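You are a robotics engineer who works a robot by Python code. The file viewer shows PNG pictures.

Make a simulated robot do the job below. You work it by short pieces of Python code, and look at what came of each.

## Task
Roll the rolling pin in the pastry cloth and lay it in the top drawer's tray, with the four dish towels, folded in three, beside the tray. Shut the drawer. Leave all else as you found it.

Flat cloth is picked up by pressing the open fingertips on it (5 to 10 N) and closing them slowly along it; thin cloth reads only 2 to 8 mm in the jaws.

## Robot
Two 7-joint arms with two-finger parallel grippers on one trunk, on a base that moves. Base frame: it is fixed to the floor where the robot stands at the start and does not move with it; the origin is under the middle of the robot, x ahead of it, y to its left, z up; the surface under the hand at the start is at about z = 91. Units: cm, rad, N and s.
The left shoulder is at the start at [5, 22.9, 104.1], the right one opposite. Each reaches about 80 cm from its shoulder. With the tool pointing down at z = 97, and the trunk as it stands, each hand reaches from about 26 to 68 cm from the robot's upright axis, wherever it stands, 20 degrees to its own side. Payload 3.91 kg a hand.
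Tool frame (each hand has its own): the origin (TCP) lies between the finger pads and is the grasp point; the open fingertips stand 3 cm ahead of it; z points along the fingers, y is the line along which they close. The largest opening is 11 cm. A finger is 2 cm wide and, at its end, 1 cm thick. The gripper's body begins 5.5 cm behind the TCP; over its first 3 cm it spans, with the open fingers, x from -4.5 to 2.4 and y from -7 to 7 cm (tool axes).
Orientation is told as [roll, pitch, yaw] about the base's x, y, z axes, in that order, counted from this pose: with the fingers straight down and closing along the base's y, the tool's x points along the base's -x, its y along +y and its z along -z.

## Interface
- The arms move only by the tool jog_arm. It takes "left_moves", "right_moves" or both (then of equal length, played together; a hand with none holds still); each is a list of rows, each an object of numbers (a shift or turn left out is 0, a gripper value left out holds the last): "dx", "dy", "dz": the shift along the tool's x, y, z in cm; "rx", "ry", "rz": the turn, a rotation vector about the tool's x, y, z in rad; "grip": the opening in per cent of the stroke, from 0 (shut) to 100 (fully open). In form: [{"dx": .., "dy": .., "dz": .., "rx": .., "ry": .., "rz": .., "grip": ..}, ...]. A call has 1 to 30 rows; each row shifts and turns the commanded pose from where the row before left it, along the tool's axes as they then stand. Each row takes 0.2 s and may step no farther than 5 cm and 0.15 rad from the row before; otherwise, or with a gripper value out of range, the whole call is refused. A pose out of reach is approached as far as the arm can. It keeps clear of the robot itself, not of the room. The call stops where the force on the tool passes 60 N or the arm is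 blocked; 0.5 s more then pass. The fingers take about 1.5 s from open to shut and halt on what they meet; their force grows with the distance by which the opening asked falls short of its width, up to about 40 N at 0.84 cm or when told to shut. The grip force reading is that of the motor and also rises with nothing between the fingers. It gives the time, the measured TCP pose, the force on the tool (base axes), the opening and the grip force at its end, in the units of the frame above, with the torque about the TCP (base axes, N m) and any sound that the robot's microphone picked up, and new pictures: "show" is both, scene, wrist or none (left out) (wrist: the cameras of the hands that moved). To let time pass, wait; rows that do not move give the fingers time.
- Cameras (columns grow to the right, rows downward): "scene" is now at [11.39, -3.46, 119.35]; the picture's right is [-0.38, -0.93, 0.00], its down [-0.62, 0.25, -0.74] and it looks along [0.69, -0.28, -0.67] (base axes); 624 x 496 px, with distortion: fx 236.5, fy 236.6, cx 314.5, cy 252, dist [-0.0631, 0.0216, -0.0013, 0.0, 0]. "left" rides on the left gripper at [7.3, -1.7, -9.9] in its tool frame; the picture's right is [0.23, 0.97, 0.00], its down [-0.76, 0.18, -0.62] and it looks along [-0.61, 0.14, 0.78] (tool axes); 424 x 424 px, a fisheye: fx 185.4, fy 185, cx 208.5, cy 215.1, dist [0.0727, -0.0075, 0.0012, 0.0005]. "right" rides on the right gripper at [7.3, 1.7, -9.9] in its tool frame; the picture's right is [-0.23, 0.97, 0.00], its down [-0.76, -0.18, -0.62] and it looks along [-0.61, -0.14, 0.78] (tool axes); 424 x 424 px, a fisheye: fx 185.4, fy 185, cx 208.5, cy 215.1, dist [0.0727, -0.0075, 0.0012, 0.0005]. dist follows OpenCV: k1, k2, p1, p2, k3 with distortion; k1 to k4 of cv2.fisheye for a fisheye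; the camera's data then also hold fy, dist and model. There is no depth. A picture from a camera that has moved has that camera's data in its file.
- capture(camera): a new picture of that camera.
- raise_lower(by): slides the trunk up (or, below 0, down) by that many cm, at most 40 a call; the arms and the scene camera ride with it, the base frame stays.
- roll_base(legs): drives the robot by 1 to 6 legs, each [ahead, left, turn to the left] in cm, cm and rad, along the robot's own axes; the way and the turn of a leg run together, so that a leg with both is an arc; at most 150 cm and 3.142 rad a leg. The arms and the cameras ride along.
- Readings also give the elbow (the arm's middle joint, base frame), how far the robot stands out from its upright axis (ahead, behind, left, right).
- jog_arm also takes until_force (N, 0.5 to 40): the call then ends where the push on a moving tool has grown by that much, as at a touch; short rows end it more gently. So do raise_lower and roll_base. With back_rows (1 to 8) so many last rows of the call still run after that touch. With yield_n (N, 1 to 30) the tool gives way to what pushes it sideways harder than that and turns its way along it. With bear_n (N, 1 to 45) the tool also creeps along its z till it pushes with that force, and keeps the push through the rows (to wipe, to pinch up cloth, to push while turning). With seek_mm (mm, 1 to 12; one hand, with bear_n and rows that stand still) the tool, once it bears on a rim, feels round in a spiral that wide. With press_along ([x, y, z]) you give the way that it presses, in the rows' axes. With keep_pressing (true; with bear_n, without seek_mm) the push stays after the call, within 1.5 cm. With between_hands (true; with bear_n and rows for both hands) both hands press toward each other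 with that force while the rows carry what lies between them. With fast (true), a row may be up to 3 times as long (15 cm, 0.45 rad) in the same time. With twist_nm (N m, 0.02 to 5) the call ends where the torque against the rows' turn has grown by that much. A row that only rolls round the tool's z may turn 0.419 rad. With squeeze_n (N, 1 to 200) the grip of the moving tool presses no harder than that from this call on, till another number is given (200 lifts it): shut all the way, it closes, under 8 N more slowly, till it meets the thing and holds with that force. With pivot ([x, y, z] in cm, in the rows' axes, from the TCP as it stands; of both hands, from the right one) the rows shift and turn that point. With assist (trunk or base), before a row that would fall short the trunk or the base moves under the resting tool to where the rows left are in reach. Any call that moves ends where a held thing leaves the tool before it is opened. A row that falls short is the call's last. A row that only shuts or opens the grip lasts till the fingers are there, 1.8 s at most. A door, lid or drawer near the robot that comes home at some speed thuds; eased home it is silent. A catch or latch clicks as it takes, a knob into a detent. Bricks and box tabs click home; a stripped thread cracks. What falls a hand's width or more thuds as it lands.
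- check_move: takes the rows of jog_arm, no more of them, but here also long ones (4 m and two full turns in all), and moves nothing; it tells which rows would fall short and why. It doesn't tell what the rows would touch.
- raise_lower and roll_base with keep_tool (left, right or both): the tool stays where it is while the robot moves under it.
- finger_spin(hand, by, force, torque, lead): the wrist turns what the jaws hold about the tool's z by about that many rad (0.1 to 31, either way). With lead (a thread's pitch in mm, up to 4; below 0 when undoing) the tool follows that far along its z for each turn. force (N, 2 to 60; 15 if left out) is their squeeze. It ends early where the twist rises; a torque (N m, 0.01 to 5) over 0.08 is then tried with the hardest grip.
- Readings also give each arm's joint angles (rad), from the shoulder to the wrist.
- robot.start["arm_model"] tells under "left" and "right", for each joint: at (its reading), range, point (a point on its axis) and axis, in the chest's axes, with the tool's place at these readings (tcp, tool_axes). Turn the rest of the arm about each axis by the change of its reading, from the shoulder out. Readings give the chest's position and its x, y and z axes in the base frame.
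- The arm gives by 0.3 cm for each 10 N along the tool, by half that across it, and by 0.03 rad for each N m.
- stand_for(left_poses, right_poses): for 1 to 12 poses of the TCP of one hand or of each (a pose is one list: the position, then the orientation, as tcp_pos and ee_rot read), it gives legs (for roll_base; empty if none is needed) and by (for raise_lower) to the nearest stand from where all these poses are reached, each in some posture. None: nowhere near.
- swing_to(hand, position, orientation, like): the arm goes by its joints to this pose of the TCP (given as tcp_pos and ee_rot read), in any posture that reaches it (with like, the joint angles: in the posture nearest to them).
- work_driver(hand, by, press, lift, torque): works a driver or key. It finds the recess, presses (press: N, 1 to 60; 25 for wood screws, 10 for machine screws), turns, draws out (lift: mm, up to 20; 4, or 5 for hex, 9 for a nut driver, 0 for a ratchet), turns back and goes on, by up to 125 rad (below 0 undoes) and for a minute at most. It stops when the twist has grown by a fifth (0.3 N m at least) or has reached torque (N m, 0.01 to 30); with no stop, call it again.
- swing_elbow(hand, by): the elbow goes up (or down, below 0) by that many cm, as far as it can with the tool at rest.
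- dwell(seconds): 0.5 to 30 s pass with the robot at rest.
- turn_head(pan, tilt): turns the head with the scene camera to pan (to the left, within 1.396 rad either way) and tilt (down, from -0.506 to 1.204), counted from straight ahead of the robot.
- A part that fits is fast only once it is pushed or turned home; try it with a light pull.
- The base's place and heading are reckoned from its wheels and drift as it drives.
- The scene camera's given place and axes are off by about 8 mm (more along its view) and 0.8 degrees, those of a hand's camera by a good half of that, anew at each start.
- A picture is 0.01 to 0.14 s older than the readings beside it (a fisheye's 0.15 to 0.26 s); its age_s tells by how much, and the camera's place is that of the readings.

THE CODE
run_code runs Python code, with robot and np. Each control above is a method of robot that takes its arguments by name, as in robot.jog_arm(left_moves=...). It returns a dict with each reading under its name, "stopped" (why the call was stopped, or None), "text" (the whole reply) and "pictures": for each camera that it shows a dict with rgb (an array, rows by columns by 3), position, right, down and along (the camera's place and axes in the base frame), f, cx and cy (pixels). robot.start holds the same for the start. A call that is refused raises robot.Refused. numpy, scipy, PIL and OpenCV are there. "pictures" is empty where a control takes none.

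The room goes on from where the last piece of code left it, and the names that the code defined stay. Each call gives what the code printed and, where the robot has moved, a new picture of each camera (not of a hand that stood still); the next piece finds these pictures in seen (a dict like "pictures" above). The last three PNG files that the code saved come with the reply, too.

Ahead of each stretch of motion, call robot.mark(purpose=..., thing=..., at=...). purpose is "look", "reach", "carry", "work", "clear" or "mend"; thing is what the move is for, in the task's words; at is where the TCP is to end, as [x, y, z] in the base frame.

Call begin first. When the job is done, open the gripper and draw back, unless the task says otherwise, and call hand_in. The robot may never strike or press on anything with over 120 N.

Request:
begin()

```text
The code runs in /workdir/runs/start0.
clock: 0.0
left_tcp_pos: [48.98, 10.92, 96.19]
left_ee_rot: [0.002, 0.0, -0.006]
left_wrist_force: [0.0, 0.0, 0.0]
left_wrist_torque: [0.0, 0.0, 0.0]
left_gripper_width: 10.98
left_gripper_force: 0.1
left_joint angles: [1.813, 0.489, -1.566, 1.524, -1.361, 1.7, -2.098]
left_elbow: [32.49, 35.71, 110.9]
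right_tcp_pos: [49.64, -29.6, 99.96]
right_ee_rot: [-0.005, 0.0, -0.003]
right_wrist_force: [0.0, 0.0, 0.0]
right_wrist_torque: [0.0, 0.0, 0.0]
right_gripper_width: 10.98
right_gripper_force: 0.2
right_joint angles: [2.068, 0.857, -1.833, 1.492, -1.265, 1.719, -2.524]
right_elbow: [24.4, -45.1, 114.0]
trunk travel left (down, up): [-26.1, 24.2]
robot x, y, heading: [0.24, 0.07, 0.002]
stands out: [54.0, 30.0, 42.0, 52.0]
chest position: [0.01, 0.0, 104.1]
chest axes: [[1.0, 0.0, 0.0], [0.0, 1.0, 0.0], [0.0, 0.0, 1.0]]
head pan, tilt: [-0.387, 0.733]
at 0 s; pictures: scene, right, left
```

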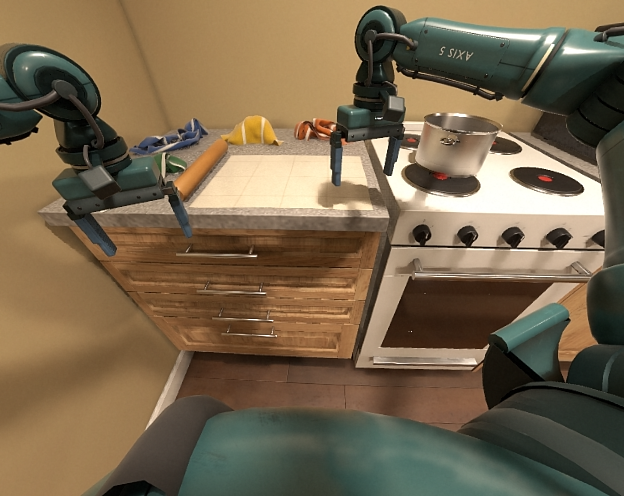

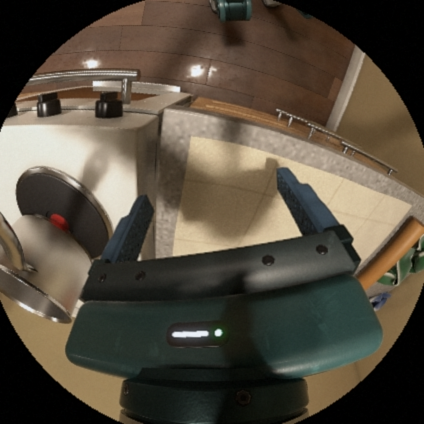

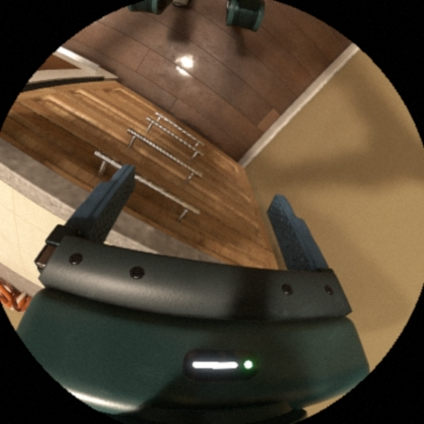

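```python
import numpy as np, cv2, json
from PIL import Image
s=robot.start
print(s.keys())
for k,v in s['pictures'].items():
    print(k,{a:(b if a!='rgb' else b.shape) for a,b in v.items()})
print(s['arm_model'])
im=s['pictures']['scene']['rgb']
Image.fromarray(im).resize((624*2,496*2),Image.LANCZOS).save('s0.png')
Image.fromarray(im[90:270,20:420]).resize((1600,720),Image.LANCZOS).save('s0c.png')
print([m for m in dir(robot) if not m.startswith('_')])
```

```text
dict_keys(['stopped', 'text', 'clock', 'left_tcp_pos', 'left_ee_rot', 'left_wrist_force', 'left_wrist_torque', 'left_gripper_width', 'left_gripper_force', 'left_joint angles', 'left_elbow', 'right_tcp_pos', 'right_ee_rot', 'right_wrist_force', 'right_wrist_torque', 'right_gripper_width', 'right_gripper_force', 'right_joint angles', 'right_elbow', 'trunk travel left (down, up)', 'robot x, y, heading', 'stands out', 'chest position', 'chest axes', 'head pan, tilt', 'pictures', 'arm_model'])
scene {'position': array([ 11.39,  -3.46, 119.35]), 'right': array([-0.3783, -0.9257,  0.    ]), 'down': array([-0.6196,  0.2532, -0.743 ]), 'along': array([ 0.6878, -0.2811, -0.6693]), 'f': 236.5, 'cx': 314.5, 'cy': 252.0, 'fy': 236.6, 'dist': array([-0.0631,  0.0216, -0.0013,  0.    ,  0.    ]), 'model': 'radial', 'age_s': 0.103, 'rgb': (496, 624, 3)}
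right {'position': array([ 42.16, -27.67, 109.75]), 'right': array([ 0.2301,  0.9731, -0.0062]), 'down': array([ 0.7597, -0.1757,  0.6261]), 'along': array([ 0.6082, -0.1487, -0.7797]), 'f': 185.4, 'cx': 208.5, 'cy': 215.1, 'fy': 185.0, 'dist': array([ 0.0727, -0.0075,  0.0012,  0.0005]), 'model': 'fisheye', 'age_s': 0.226, 'rgb': (424, 424, 3)}
left {'position': array([ 41.62,   9.33, 106.04]), 'right': array([-2.214e-01,  9.752e-01,  2.000e-04]), 'down': array([0.7611, 0.1727, 0.6252]), 'along': array([ 0.6095,  0.1386, -0.7805]), 'f': 185.4, 'cx': 208.5, 'cy': 215.1, 'fy': 185.0, 'dist': array([ 0.0727, -0.0075,  0.0012,  0.0005]), 'model': 'fisheye', 'age_s': 0.23, 'rgb': (424, 424, 3)}
{'left': {'at': [1.81427, 0.48887, -1.56539, 1.52402, -1.36223, 1.70065, -2.09806], 'range': [[-1.15192, 2.96706], [-0.40143, 2.56563], [-2.56563, 2.56563], [0.03491, 2.51327], [-2.86234, 2.86234], [-2.00713, 2.00713], [-3.00197, 3.00197]], 'point': [[5.0, 16.46, 0.0], [5.0, 22.9, 0.0], [12.97, 27.27, 1.98], [32.47, 35.69, 6.83], [38.88, 28.46, 8.48], [48.96, 10.92, 11.1], [48.96, 10.93, 5.6]], 'axis': [[0.0, -1.0, 0.0], [-0.2411, 0.0, 0.9705], [-0.8568, -0.4696, -0.2128], [0.2435, -0.0047, -0.9699], [-0.494, 0.86, -0.1282], [0.867, 0.4983, 0.0017], [-0.0009, -0.002, 1.0]], 'slides': [False, False, False, False, False, False, False], 'tcp': [48.98, 10.95, -7.9], 'tool_axes': [[-1.0, 0.0055, -0.0008], [0.0055, 1.0, 0.002], [0.0009, 0.002, -1.0]]}, 'right': {'at': [2.06804, 0.85661, -1.83207, 1.49278, -1.26571, 1.71897, -2.52322], 'range': [[-1.15192, 2.96706], [-0.40143, 2.56563], [-2.56563, 2.56563], [0.03491, 2.51327], [-2.86234, 2.86234], [-2.00713, 2.00713], [-3.00197, 3.00197]], 'point': [[5.0, -16.46, 0.0], [5.0, -22.9, 0.0], [10.35, -29.93, 2.91], [24.38, -45.06, 9.93], [33.16,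 -41.17, 11.92], [49.63, -29.5, 14.88], [49.63, -29.53, 9.38]], 'axis': [[0.0, -1.0, 0.0], [0.4769, 0.0, -0.8789], [0.5758, -0.7556, 0.3124], [-0.2892, 0.1693, 0.9422], [0.8073, 0.572, 0.145], [-0.5775, 0.8164, -0.0051], [0.0008, -0.0057, -1.0]], 'slides': [False, False, False, False, False, False, False], 'tcp': [49.64, -29.61, -4.12], 'tool_axes': [[-1.0, 0.0028, -0.0008], [0.0028, 1.0, -0.0057], [0.0008, -0.0057, -1.0]]}}
['Refused', 'start']
at 0 s; pictures: s0.png, s0c.png
```

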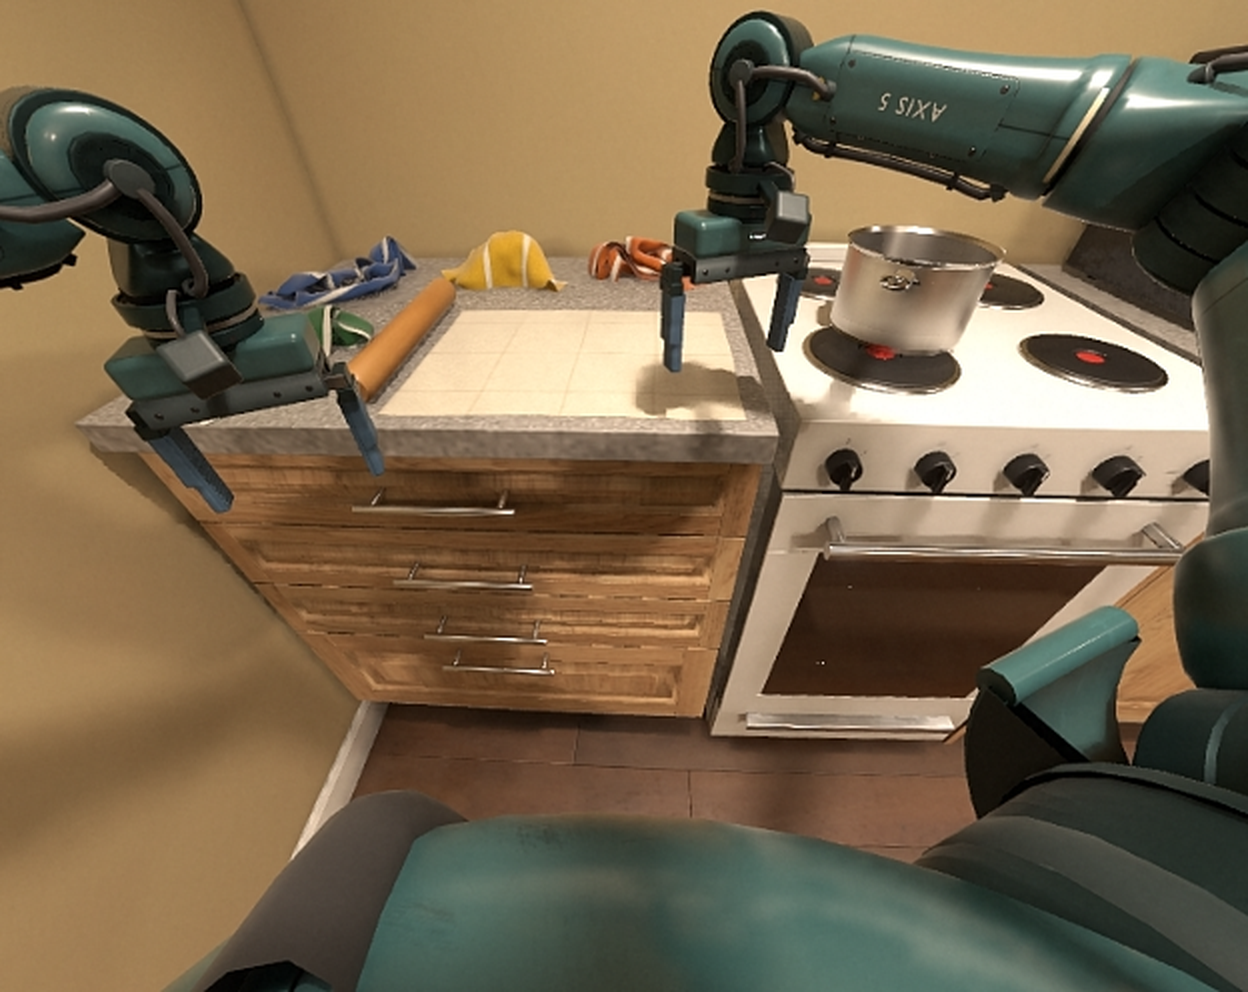

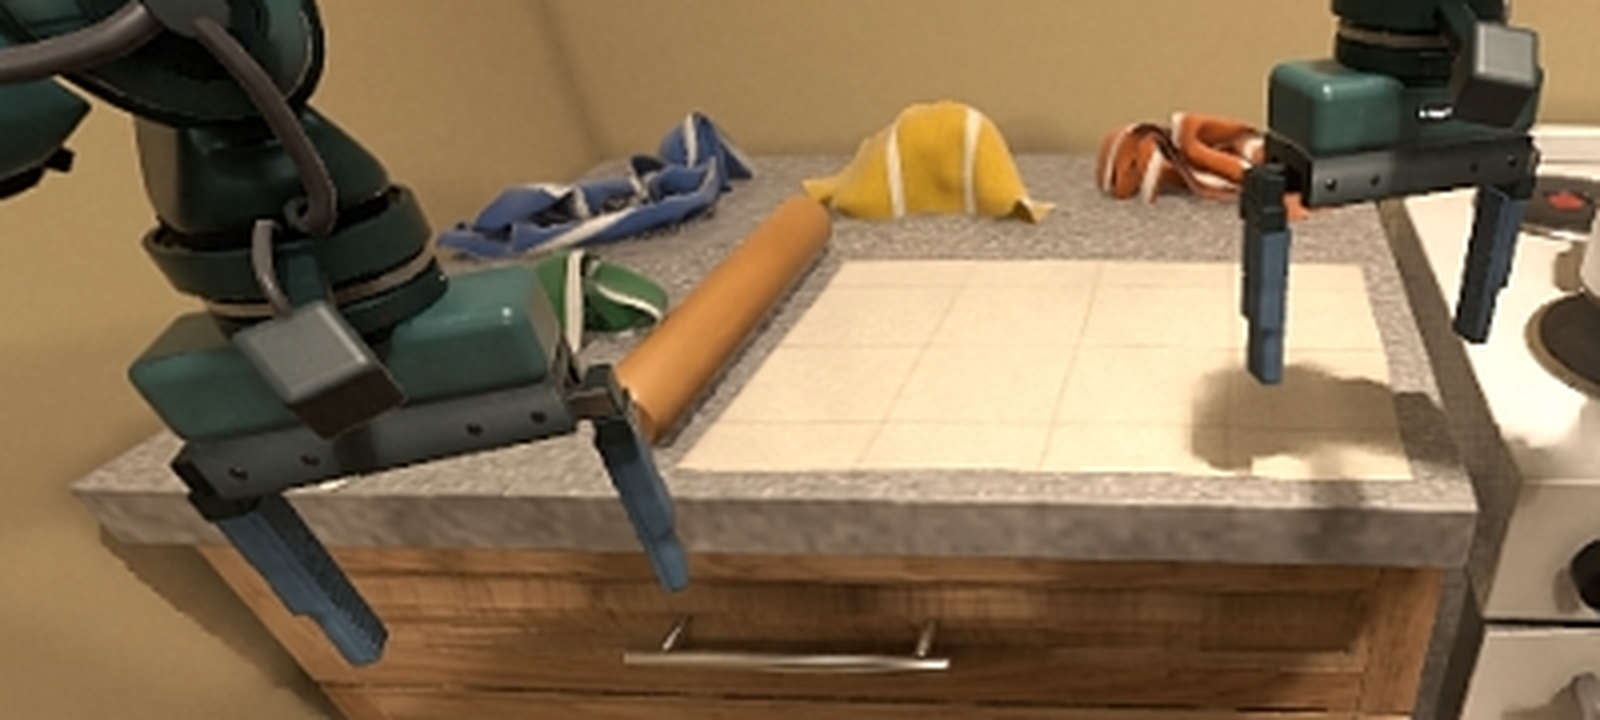

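```python
lib = r'''
import numpy as np, cv2
from PIL import Image, ImageDraw
from scipy.spatial.transform import Rotation as Rot
def camR(p): return np.stack([p['right'],p['down'],p['along']],1)
def Kmat(p): return np.array([[p['f'],0,p['cx']],[0,p.get('fy',p['f']),p['cy']],[0,0,1.]])
def rays(p,uv):
    uv=np.asarray(uv,float).reshape(-1,1,2)
    if p['model']=='fisheye':
        k=np.array(p['dist'],float)
        x=(uv[:,0,0]-p['cx'])/p['f']; y=(uv[:,0,1]-p['cy'])/p['fy']
        rd=np.hypot(x,y); th=rd.copy()
        for i in range(20):
            t2=th*th
            f=th*(1+k[0]*t2+k[1]*t2**2+k[2]*t2**3+k[3]*t2**4)-rd
            df=1+3*k[0]*t2+5*k[1]*t2**2+7*k[2]*t2**3+9*k[3]*t2**4
            th-=f/df
        s=np.sin(th)/np.maximum(rd,1e-9)
        d=np.stack([x*s,y*s,np.cos(th)],1)
    else:
        n=cv2.undistortPointsIter(uv,Kmat(p),np.array(p['dist'],float),None,None,(3,100,1e-9))[:,0]
        d=np.c_[n,np.ones(len(n))]
    d=d@camR(p).T
    return d/np.linalg.norm(d,axis=1,keepdims=True)
def hit(p,uv,z):
    d=rays(p,uv); o=np.array(p['position'])
    t=(z-o[2])/d[:,2]
    return o+d*t[:,None]
def hitplane(p,uv,n,c):
    d=rays(p,uv); o=np.array(p['position']); n=np.array(n,float)
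    t=(c-o@n)/(d@n)
    return o+d*t[:,None]
def proj(p,X):
    X=np.asarray(X,float).reshape(-1,3)
    c=(X-p['position'])@camR(p)
    k=np.array(p['dist'],float)
    if p['model']=='fisheye':
        r=np.hypot(c[:,0],c[:,1]); th=np.arctan2(r,c[:,2]); t2=th*th
        rd=th*(1+k[0]*t2+k[1]*t2**2+k[2]*t2**3+k[3]*t2**4)
        s=rd/np.maximum(r,1e-9)
        out=np.stack([c[:,0]*s*p['f']+p['cx'],c[:,1]*s*p['fy']+p['cy']],1)
        out[th>1.3]=-100
        return out
    z=np.maximum(c[:,2],1e-6)
    x=c[:,0]/z; y=c[:,1]/z; r2=x*x+y*y
    f=1+k[0]*r2+k[1]*r2**2+k[4]*r2**3
    xd=x*f+2*k[2]*x*y+k[3]*(r2+2*x*x); yd=y*f+k[2]*(r2+2*y*y)+2*k[3]*x*y
    out=np.stack([xd*p['f']+p['cx'],yd*p['fy']+p['cy']],1)
    out[(c[:,2]<=0.01)|(r2>6)]=-100
    return out
def tri(obs):
    A=np.zeros((3,3));b=np.zeros(3);L=[]
    for p,uv in obs:
        d=rays(p,[uv])[0];o=np.array(p['position']);M=np.eye(3)-np.outer(d,d);A+=M;b+=M@o;L.append((M,o))
    X=np.linalg.solve(A,b)
    return X,[float(np.linalg.norm(M@(X-o))) for M,o in L]
def crop(p,box,name,scale=None,grid=20):
    im=p['rgb'] if isinstance(p,dict) else p
    x0,y0,x1,y1=box
    if scale is None: scale=min(1400/(x1-x0),1100/(y1-y0))
    I=Image.fromarray(im[y0:y1,x0:x1]).resize((int((x1-x0)*scale),int((y1-y0)*scale)),Image.BICUBIC)
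    d=ImageDraw.Draw(I)
    if grid:
        for x in range((x0//grid+1)*grid,x1,grid):
            X=(x-x0+.5)*scale; d.line([(X,0),(X,10)],fill=(255,0,0)); d.text((X+2,10),str(x),fill=(255,0,0))
            for y in range((y0//grid+1)*grid,y1,grid):
                Y=(y-y0+.5)*scale; d.ellipse([X-1,Y-1,X+1,Y+1],fill=(255,0,255))
        for y in range((y0//grid+1)*grid,y1,grid):
            Y=(y-y0+.5)*scale; d.line([(0,Y),(10,Y)],fill=(255,0,0)); d.text((12,Y-5),str(y),fill=(255,0,0))
    if name: I.save(name)
    return I
'''
open('lib.py','w').write(lib); exec(lib)
P=s['pictures']['scene']
for nm,uv in dict(cFL=(38,213),cFR=(388.5,217.5),cBR=(365,130),cBL=(170,129),clFL=(189.5,207),clFR=(372.5,209.5),clBR=(360,156),clBL=(231,155),pinF=(180,195),pinB=(222,143)).items():
    print(nm,hit(P,[uv],91).round(1))
```

```text
cFL [[77.1 38.8 91. ]]
cFR [[ 44.8 -34.3  91. ]]
cBR [[105.6 -65.7  91. ]]
cBL [[143.  14.  91.]]
clFL [[65.9  5.6 91. ]]
clFR [[ 48.8 -32.9  91. ]]
clBR [[ 78.9 -47.4  91. ]]
clBL [[96.5 -7.7 91. ]]
pinF [[73.1  7.9 91. ]]
pinB [[111.3  -6.2  91. ]]
at 0 s; pictures: none, as the robot has not moved
```

```python
lib2=r'''
A0=-0.416
def RC():
    c,s_=np.cos(A0),np.sin(A0); return np.array([[c,-s_,0],[s_,c,0],[0,0,1.]])
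def toC(X): return np.asarray(X,float)@RC()
def toB(X): return np.asarray(X,float)@RC().T
def ortho(p,z=91,ur=(45,125),vr=(-25,75),res=12,name=None,grid=10):
    us=np.arange(ur[1],ur[0],-1/res); vs=np.arange(vr[1],vr[0],-1/res)
    V,U=np.meshgrid(vs,us)
    X=toB(np.stack([U.ravel(),V.ravel(),np.full(U.size,z)],1))
    uv=proj(p,X).reshape(U.shape+(2,)).astype(np.float32)
    im=cv2.remap(p['rgb'],uv[...,0],uv[...,1],cv2.INTER_CUBIC)
    I=Image.fromarray(im); d=ImageDraw.Draw(I)
    if grid:
        for u in range(int(np.ceil(ur[0]/grid)*grid),int(ur[1])+1,grid):
            y=(ur[1]-u)*res; d.text((2,y-5),str(u),fill=(255,0,0))
            for v in range(int(np.ceil(vr[0]/grid)*grid),int(vr[1])+1,grid):
                x=(vr[1]-v)*res; d.line([(x-4,y),(x+4,y)],fill=(255,0,255)); d.line([(x,y-4),(x,y+4)],fill=(255,0,255))
        for v in range(int(np.ceil(vr[0]/grid)*grid),int(vr[1])+1,grid):
            d.text(((vr[1]-v)*res-6,2),str(v),fill=(255,0,0))
    if name: I.save(name)
    return I
def avg(cam,n=4):
    ps=[robot.capture(camera=cam)['pictures'][cam] for i in range(n)]
    p=dict(ps[-1]); p['rgb']=np.mean([q['rgb'].astype(float) for q in ps],0).round().astype(np.uint8); return p
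'''
open('lib2.py','w').write(lib2); exec(lib2)
P0=avg('scene',4)
print(P0['position'])
for nm,uv in dict(w1=(193,352),w2=(176,398),cabFR=(352,360),stove=(357,367)).items(): print(nm,toC(hit(P0,[uv],0)).round(1))
PL0=avg('left'); PR0=avg('right')
for nm,uv in dict(w1=(243,168),w2=(357,49)).items(): print(nm,toC(hit(PL0,[uv],0)).round(1))
for nm,o in dict(hL=[(P0,(176.5,254.5)),(PL0,(200,213))],hR=[(P0,(257,255.5)),(PL0,(95,153))]).items():
    X,e=tri(o); print(nm,toC(X).round(1),e)
ortho(P0,name='o.png')
crop(PR0,(0,0,424,424),'r.png'); crop(PL0,(0,0,424,424),'l.png')
```

```text
[ 11.39  -3.46 119.35]
w1 [[64.4 66.4  0. ]]
w2 [[42.6 65.7 -0. ]]
cabFR [[ 63.2 -16.1   0. ]]
stove [[ 59.8 -18.3   0. ]]
w1 [[59.4 70.8  0. ]]
w2 [[-42.5  71.6   0. ]]
hL [50.2 34.9 82.7] [0.4757078387941084, 0.47570783879412704]
hR [51.1 16.1 81.7] [0.6057555975809442, 0.6057555975809387]
at 0 s; pictures: o.png, r.png, l.png
```

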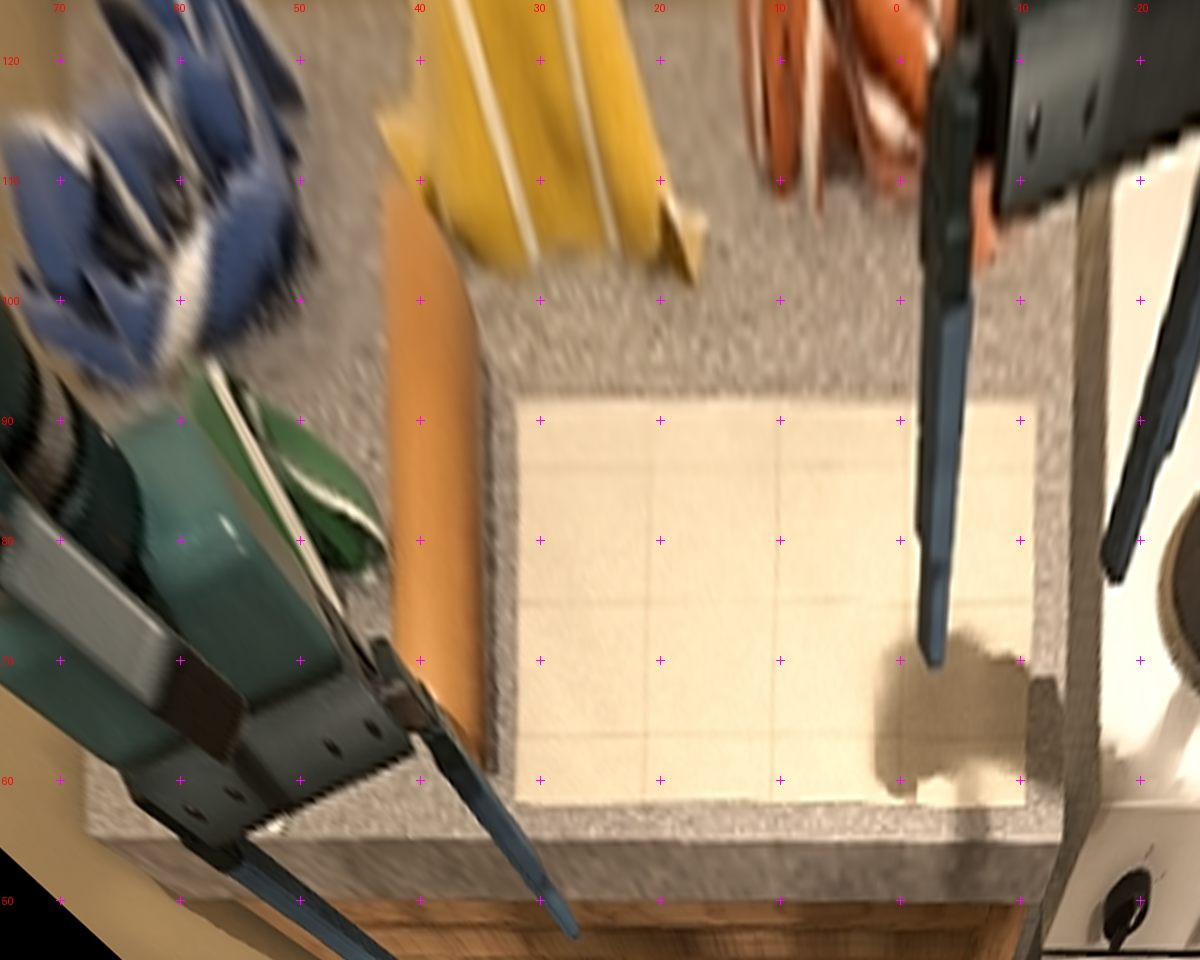

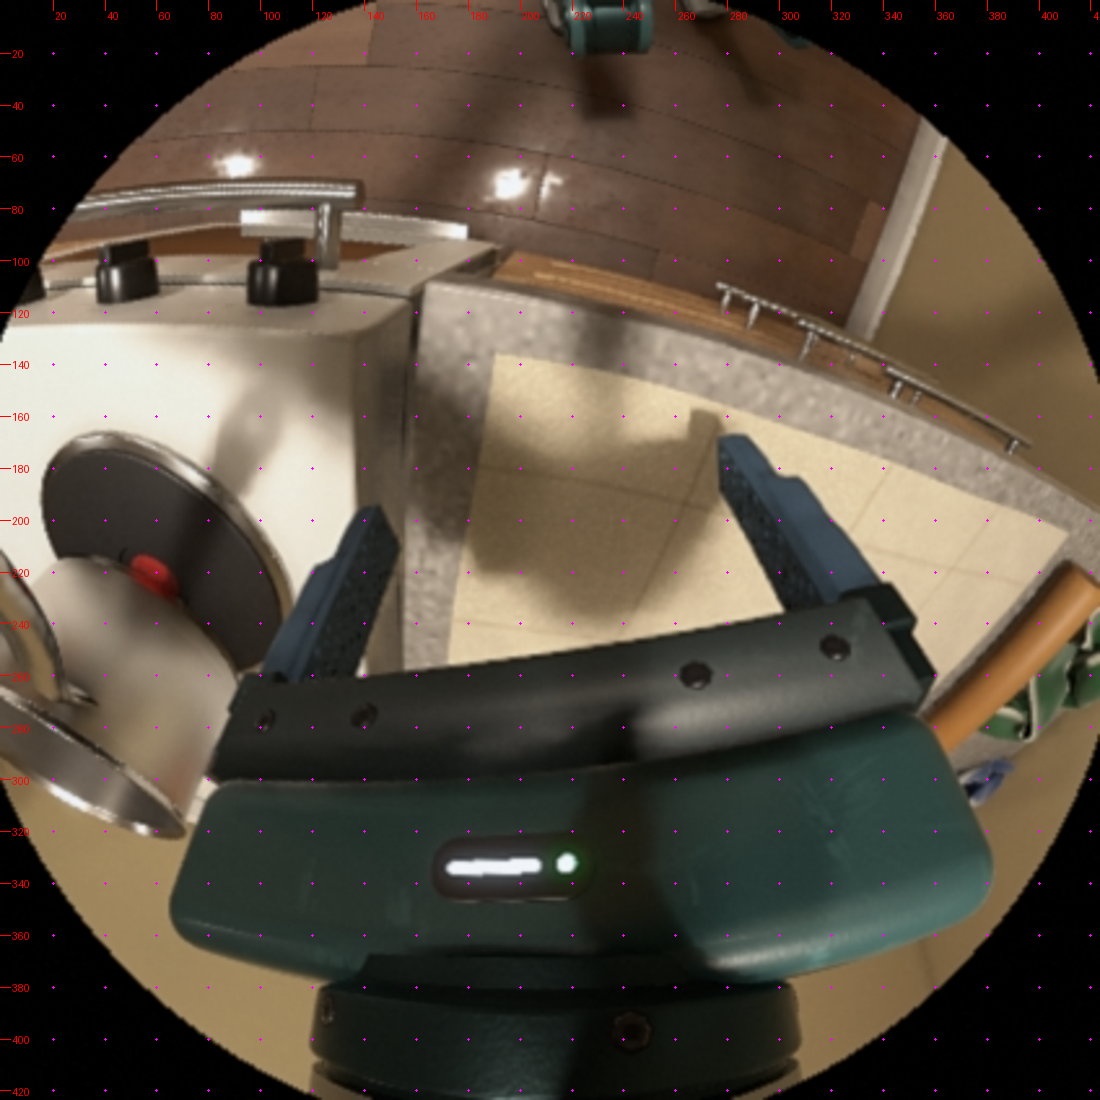

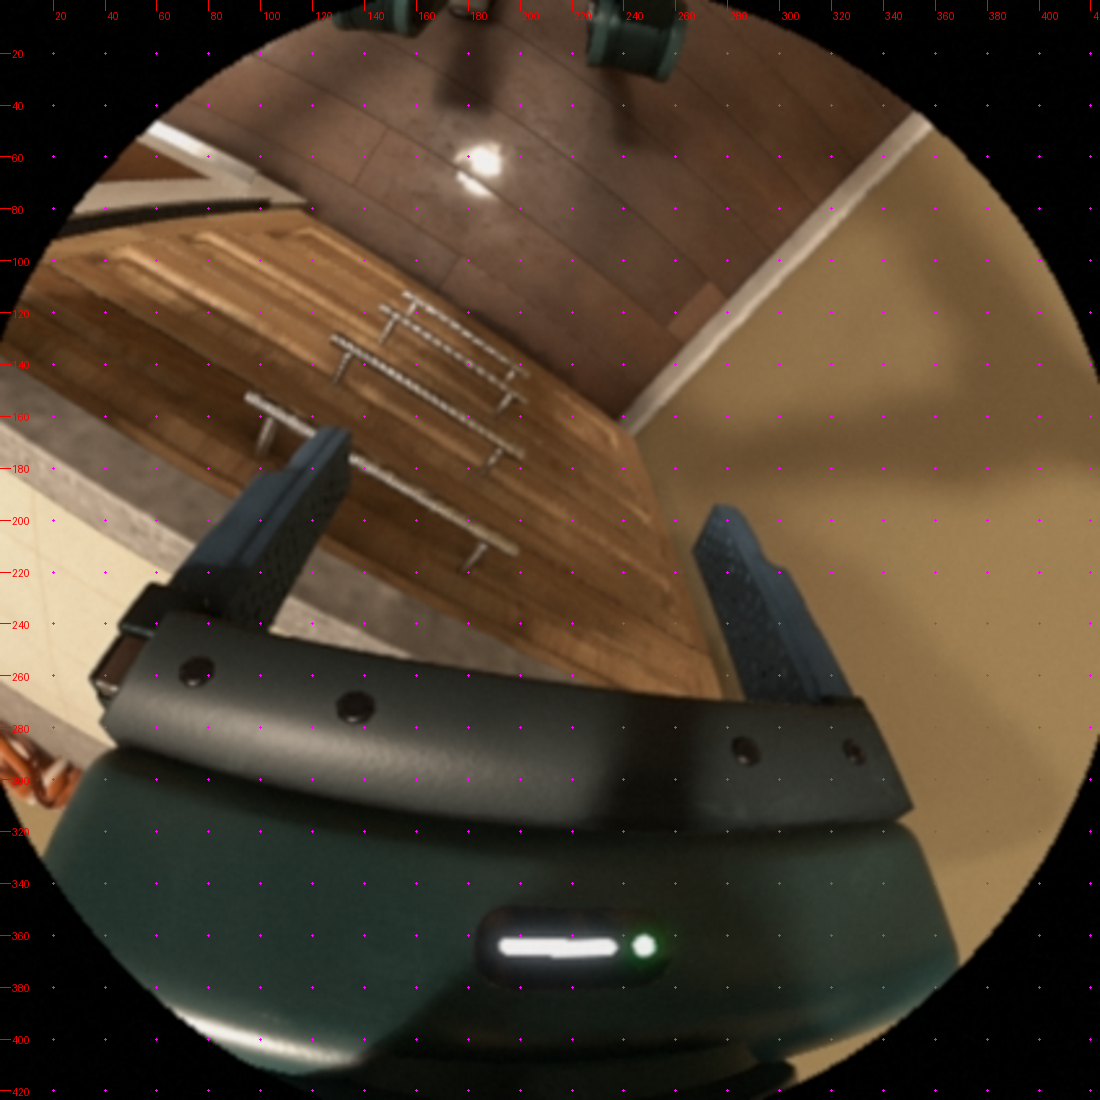

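```python
lib3=r'''
R0=np.diag([-1.,1,-1])
ST={}
def upd(r):
    for k,v in r.items():
        if k not in('pictures','text'): ST[k]=v
    return r
def e2R(e): return Rot.from_euler('xyz',e).as_matrix()@R0
def R2e(R): return Rot.from_matrix(R@R0).as_euler('xyz')
def pose(h):  # counter frame
    return toC(ST[h+'_tcp_pos']), RC().T@e2R(ST[h+'_ee_rot'])
def ori(yaw=0,tilt=0,roll=0,az=None):
    """counter frame. fingers down, closing along v turned by yaw; then fingertips swung by tilt toward azimuth az (default yaw); roll: swung about the tool's x"""
    if az is None: az=yaw
    R=Rot.from_euler('z',yaw).as_matrix()@R0
    ax=np.array([np.sin(az),-np.cos(az),0])
    R=Rot.from_rotvec(ax*tilt).as_matrix()@R
    return R@Rot.from_euler('x',roll).as_matrix()
def rep(r=None):
    if r is not None and r.get('stopped'): print('STOPPED:',r['stopped'])
    for h in('left','right'):
        p,R=pose(h)
        print(h,'C',p.round(2),'z',R[:,2].round(2),'y',R[:,1].round(2),'w',ST[h+'_gripper_width'],'gf',ST[h+'_gripper_force'],'F',toC(ST[h+'_wrist_force']).round(1),'elb',toC(ST[h+'_elbow']).round(0),'q',np.round(ST[h+'_joint angles'],2))
    b=ST['robot x, y, heading']; print('base',toC([b[0],b[1],0])[:2].round(1),round(b[2]-A0,3),'chest',ST['chest position'][2],'t',ST['clock'],'out',ST['stands out'])
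    if r is not None:
        for l in r['text'].split('\n'):
            if not any(l.startswith(k) for k in ('clock','left_','right_','trunk travel','robot x','stands out','chest','head pan','at ')): print('  |',l)
def mark(purpose,thing,at): robot.mark(purpose=purpose,thing=thing,at=[float(x) for x in toB(at)])
def rows_from(p0,R0_,seq):
    rows=[];p,R=np.array(p0,float),R0_
    for q,Q,g in seq:
        d=R.T@(np.asarray(q,float)-p); rv=Rot.from_matrix(R.T@Q).as_rotvec()
        row=dict(dx=float(d[0]),dy=float(d[1]),dz=float(d[2]),rx=float(rv[0]),ry=float(rv[1]),rz=float(rv[2]))
        if g is not None: row['grip']=float(g)
        rows.append(row); p,R=np.asarray(q,float),Q
    return rows
def interp(p,R,q,Q,n):
    rv=Rot.from_matrix(R.T@Q).as_rotvec()
    return [(p+(np.asarray(q,float)-p)*(i/n),R@Rot.from_rotvec(rv*i/n).as_matrix()) for i in range(1,n+1)]
def plan(L=None,Rr=None,step=4.0,ang=0.13,start=None):
    """L, Rr: lists of waypoints (pos, R, grip[, step]); pos/R None = keep"""
    W={h:w for h,w in(('left',L),('right',Rr)) if w}
    cur={h:(start[h] if start and h in start else pose(h)) for h in W}; seqs={h:[] for h in W}
    for i in range(max(len(w) for w in W.values())):
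        tg={};n=1
        for h,w in W.items():
            x=w[i] if i<len(w) and w[i] is not None else (None,None,None)
            q=cur[h][0] if x[0] is None else np.array(x[0],float); Q=cur[h][1] if x[1] is None else x[1]
            st=x[3] if len(x)>3 else step
            n=max(n,int(np.ceil(np.linalg.norm(q-cur[h][0])/st-1e-6)),int(np.ceil(Rot.from_matrix(cur[h][1].T@Q).magnitude()/ang-1e-6)))
            tg[h]=(q,Q,x[2])
        for h in W:
            for j,(q,Q) in enumerate(interp(*cur[h],tg[h][0],tg[h][1],n)): seqs[h].append((q,Q,tg[h][2] if j==0 else None))
            cur[h]=tg[h][:2]
    return seqs
def check(L=None,Rr=None,**k):
    seqs=plan(L,Rr,step=300,ang=3)
    r=robot.check_move(**{h+'_moves':rows_from(*pose(h),sq) for h,sq in seqs.items()})
    print(r['text']); return r
def run(seqs,quiet=False,**kw):
    n=len(next(iter(seqs.values()))); allrows={h:rows_from(*pose(h),sq) for h,sq in seqs.items()}
    nch=int(np.ceil(n/30)); sz=int(np.ceil(n/nch))
    for i in range(0,n,sz):
        r=upd(robot.jog_arm(**{h+'_moves':rw[i:i+sz] for h,rw in allrows.items()},**kw))
        if r.get('stopped'): break
    if not quiet or r.get('stopped'): rep(r)
    return r
def go(L=None,Rr=None,step=4.0,ang=0.13,**kw): return run(plan(L,Rr,step,ang),**kw)
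def drive(u,v,hd=0,**kw):
    b=ST['robot x, y, heading']; t=toB([u,v,0])[:2]-np.array(b[:2]); c,s_=np.cos(b[2]),np.sin(b[2])
    th=A0+hd-b[2]; d=np.array([c*t[0]+s_*t[1],-s_*t[0]+c*t[1]])
    if abs(th)>1e-3:
        M=np.array([[np.sin(th),-(1-np.cos(th))],[1-np.cos(th),np.sin(th)]])/th; d=np.linalg.solve(M,d)
    r=upd(robot.roll_base(legs=[[float(d[0]),float(d[1]),float(th)]],**kw)); rep(r); return r
'''
open('lib3.py','w').write(lib3); exec(lib3)
upd(s); rep()
print(e2R(s['left_ee_rot']).round(3))
print('wheels',hit(PL0,[(243,28),(150,12)],5).round(1),hit(PR0,[(233,19)],5).round(1))
mark('reach','rolling pin',toC(np.array(s['left_tcp_pos'])+[0,0,20]))
r=upd(robot.raise_lower(by=20)); rep(r)
P1=avg('scene',4); ortho(P1,name='o.png')
```

```text
left C [40.39 29.78 96.19] z [-0.  0. -1.] y [-0.4   0.92  0.  ] w 10.98 gf 0.1 F [0. 0. 0.] elb [ 15.  46. 111.] q [ 1.81  0.49 -1.57  1.52 -1.36  1.7  -2.1 ]
right C [57.37 -7.02 99.96] z [ 0. -0. -1.] y [-0.4   0.92 -0.  ] w 10.98 gf 0.2 F [0. 0. 0.] elb [ 41. -31. 114.] q [ 2.07  0.86 -1.83  1.49 -1.26  1.72 -2.52]
base [0.2 0.2] 0.418 chest 104.1 t 0.0 out [54.0, 30.0, 42.0, 52.0]
[[-1.     0.006  0.   ]
 [ 0.006  1.     0.002]
 [ 0.     0.002 -1.   ]]
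wheels [[  9.3  18.3   5. ]
 [  9.4 -25.6   5. ]] [[10.8 -9.   5. ]]
left C [ 40.38  29.82 116.09] z [-0.  0. -1.] y [-0.4   0.92  0.  ] w 10.98 gf 0.1 F [-0.3 -0.1  0. ] elb [ 15.  46. 131.] q [ 1.81  0.49 -1.57  1.52 -1.36  1.7  -2.1 ]
right C [ 57.39  -7.05 119.89] z [ 0. -0. -1.] y [-0.4   0.92 -0.  ] w 10.98 gf 0.1 F [ 0.  -0.1 -0.1] elb [ 41. -31. 134.] q [ 2.07  0.86 -1.83  1.49 -1.26  1.72 -2.52]
base [0.2 0.2] 0.418 chest 124.07 t 3.1 out [54.0, 30.0, 42.0, 52.0]
at 3 s; pictures: scene, right, left, o.png
```

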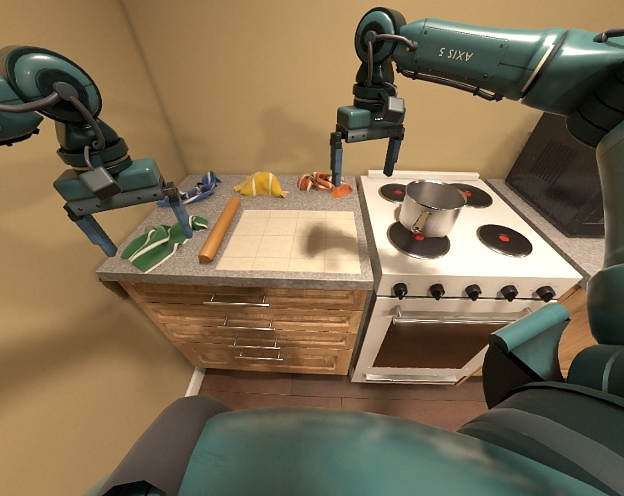

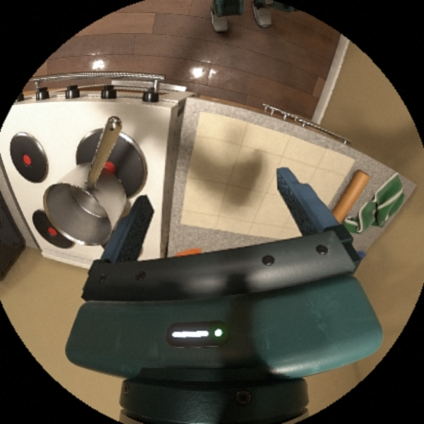

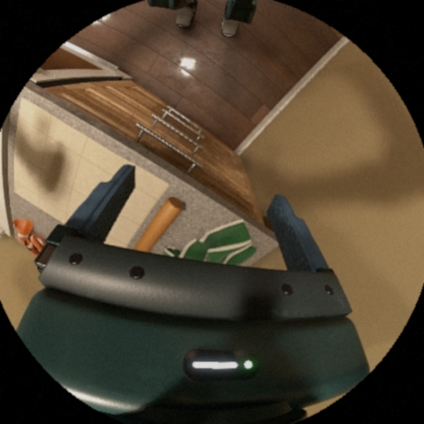

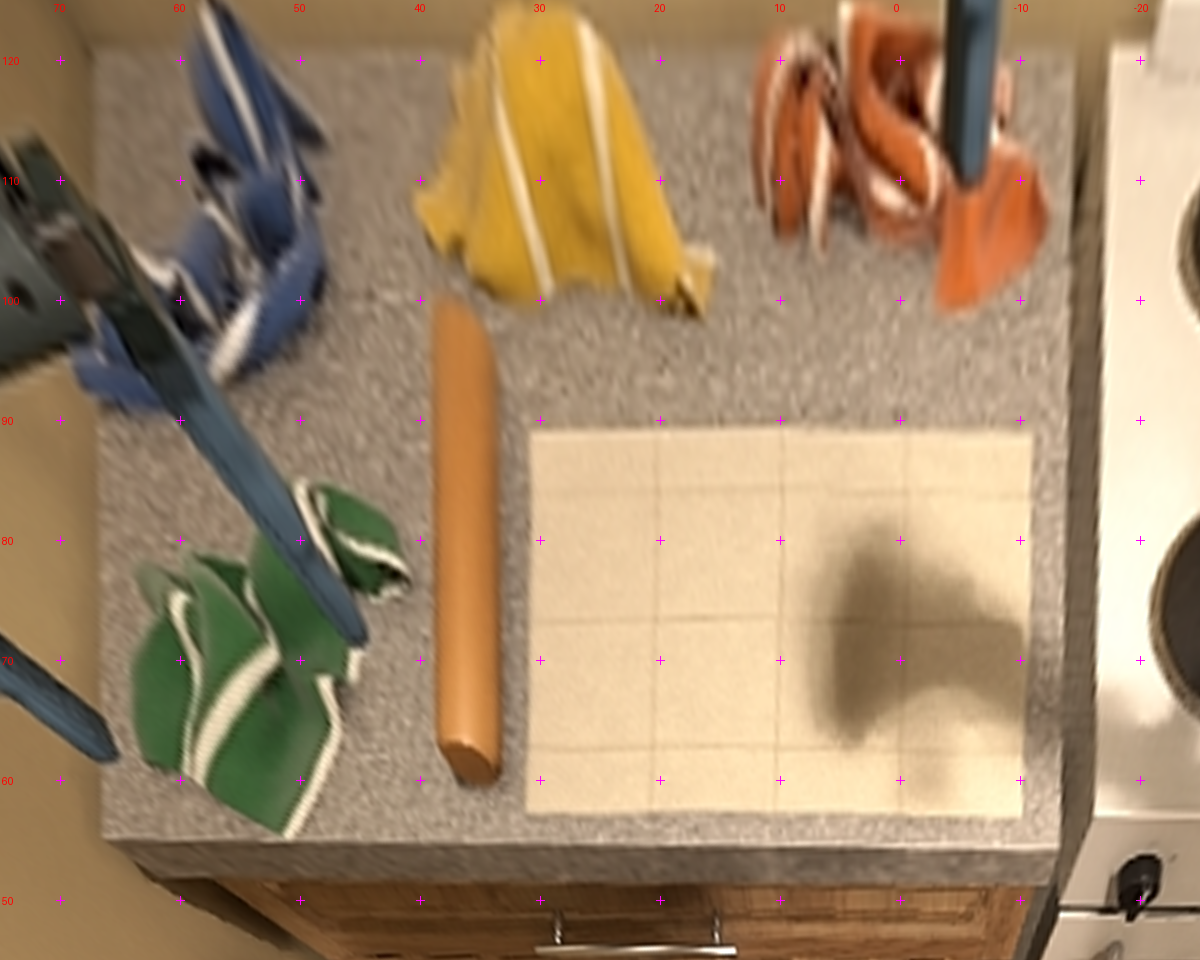

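```python
PL1=avg('left'); PR1=avg('right')
print('toes',hit(PL1,[(229,36),(184,27)],2).round(1),hit(PR1,[(220,32),(265,27)],2).round(1))
lib4=r'''
AM=robot.start['arm_model']
def chestC():
    Rc=np.array(ST['chest axes']).T
    return toC(ST['chest position']), RC().T@Rc
def fk(h,q,ch=None):
    m=AM[h]; R=np.eye(3); t=np.zeros(3); pts=[];axs=[]
    for i in range(7):
        a=np.array(m['axis'][i]); a=a/np.linalg.norm(a); p=np.array(m['point'][i])
        pts.append(R@p+t); axs.append(R@a)
        Ri=Rot.from_rotvec(a*(q[i]-m['at'][i])).as_matrix()
        t=t+R@(p-Ri@p); R=R@Ri
    tcp=R@np.array(m['tcp'])+t; Rt=R@np.array(m['tool_axes']).T
    cp,cR=ch if ch is not None else chestC()
    return cR@tcp+cp, cR@Rt, np.array(pts)@cR.T+cp, np.array(axs)@cR.T
def ik(h,p,R,q0=None,ch=None,it=80):
    q=np.array(ST[h+'_joint angles'] if q0 is None else q0,float); rg=np.array(AM[h]['range'])
    lo,hi=rg[:,0]+.04,rg[:,1]-.04
    for k in range(it):
        t,Rt,pts,axs=fk(h,q,ch)
        e=np.r_[(np.array(p)-t)/25,Rot.from_matrix(R@Rt.T).as_rotvec()]
        if np.linalg.norm(e)<2e-3: break
        J=np.r_[np.cross(axs,t-pts).T/25,axs.T]
        free=np.ones(7)
        for rep_ in range(3):
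            Jf=J*free; dq=Jf.T@np.linalg.solve(Jf@Jf.T+2e-3*np.eye(6),e)
            bad=((q<=lo+1e-6)&(dq<0))|((q>=hi-1e-6)&(dq>0))
            if not bad.any(): break
            free[bad]=0
        m=np.abs(dq).max()
        if m>0.25: dq*=0.25/m
        q=np.clip(q+dq,lo,hi)
    t,Rt,pts,axs=fk(h,q,ch)
    return q,np.linalg.norm(t-p),Rot.from_matrix(R@Rt.T).magnitude(),pts
def sim(L=None,Rr=None,ch=None,q0=None,start=None):
    for h,w in(('left',L),('right',Rr)):
        if not w: continue
        q=np.array(ST[h+'_joint angles'] if not q0 else q0[h]); p,R=fk(h,q,ch)[:2]
        for x in w:
            if x is None: continue
            p2=p if x[0] is None else np.array(x[0],float); R2=R if x[1] is None else x[1]
            n=max(1,int(np.linalg.norm(p2-p)/6),int(Rot.from_matrix(R.T@R2).magnitude()/.25)); me=0;ma=0;ev=-99
            for pp,RR in interp(p,R,p2,R2,n):
                q,e,a,pts=ik(h,pp,RR,q,ch); me=max(me,e); ma=max(ma,a); ev=max(ev,pts[3,1])
            print(h[0],np.round(p2,0),'err %.1f %.2f'%(me,ma),'q',q.round(2),'elb',pts[3].round(0),'wr',pts[5].round(0),'maxv %.0f'%ev); p,R=p2,R2
'''
open('lib4.py','w').write(lib4); exec(lib4)
for h in('left','right'):
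    t,Rt,pts,axs=fk(h,ST[h+'_joint angles']); print(t.round(2),pose(h)[0].round(2),np.linalg.norm(pts[3]-pts[1]),np.linalg.norm(pts[5]-pts[3]),np.linalg.norm(t-pts[5]))
crop(P1,(100,150,390,310),'c.png'); crop(PL1,(60,0,380,290),'l.png'); crop(PR1,(150,0,424,290),'r.png')
```

```text
toes [[  9.   13.8   2. ]
 [  9.1 -12.2   2. ]] [[ 10.6 -14.2   2. ]
 [ 11.3  12.8   2. ]]
[ 40.35  29.77 116.05] [ 40.38  29.82 116.09] 31.061775620763445 30.061701924134745 19.000034305361485
[ 57.39  -7.04 119.89] [ 57.39  -7.05 119.89] 31.06855103597403 30.069562877841356 19.000321144323326
at 3 s; pictures: c.png, l.png, r.png
```

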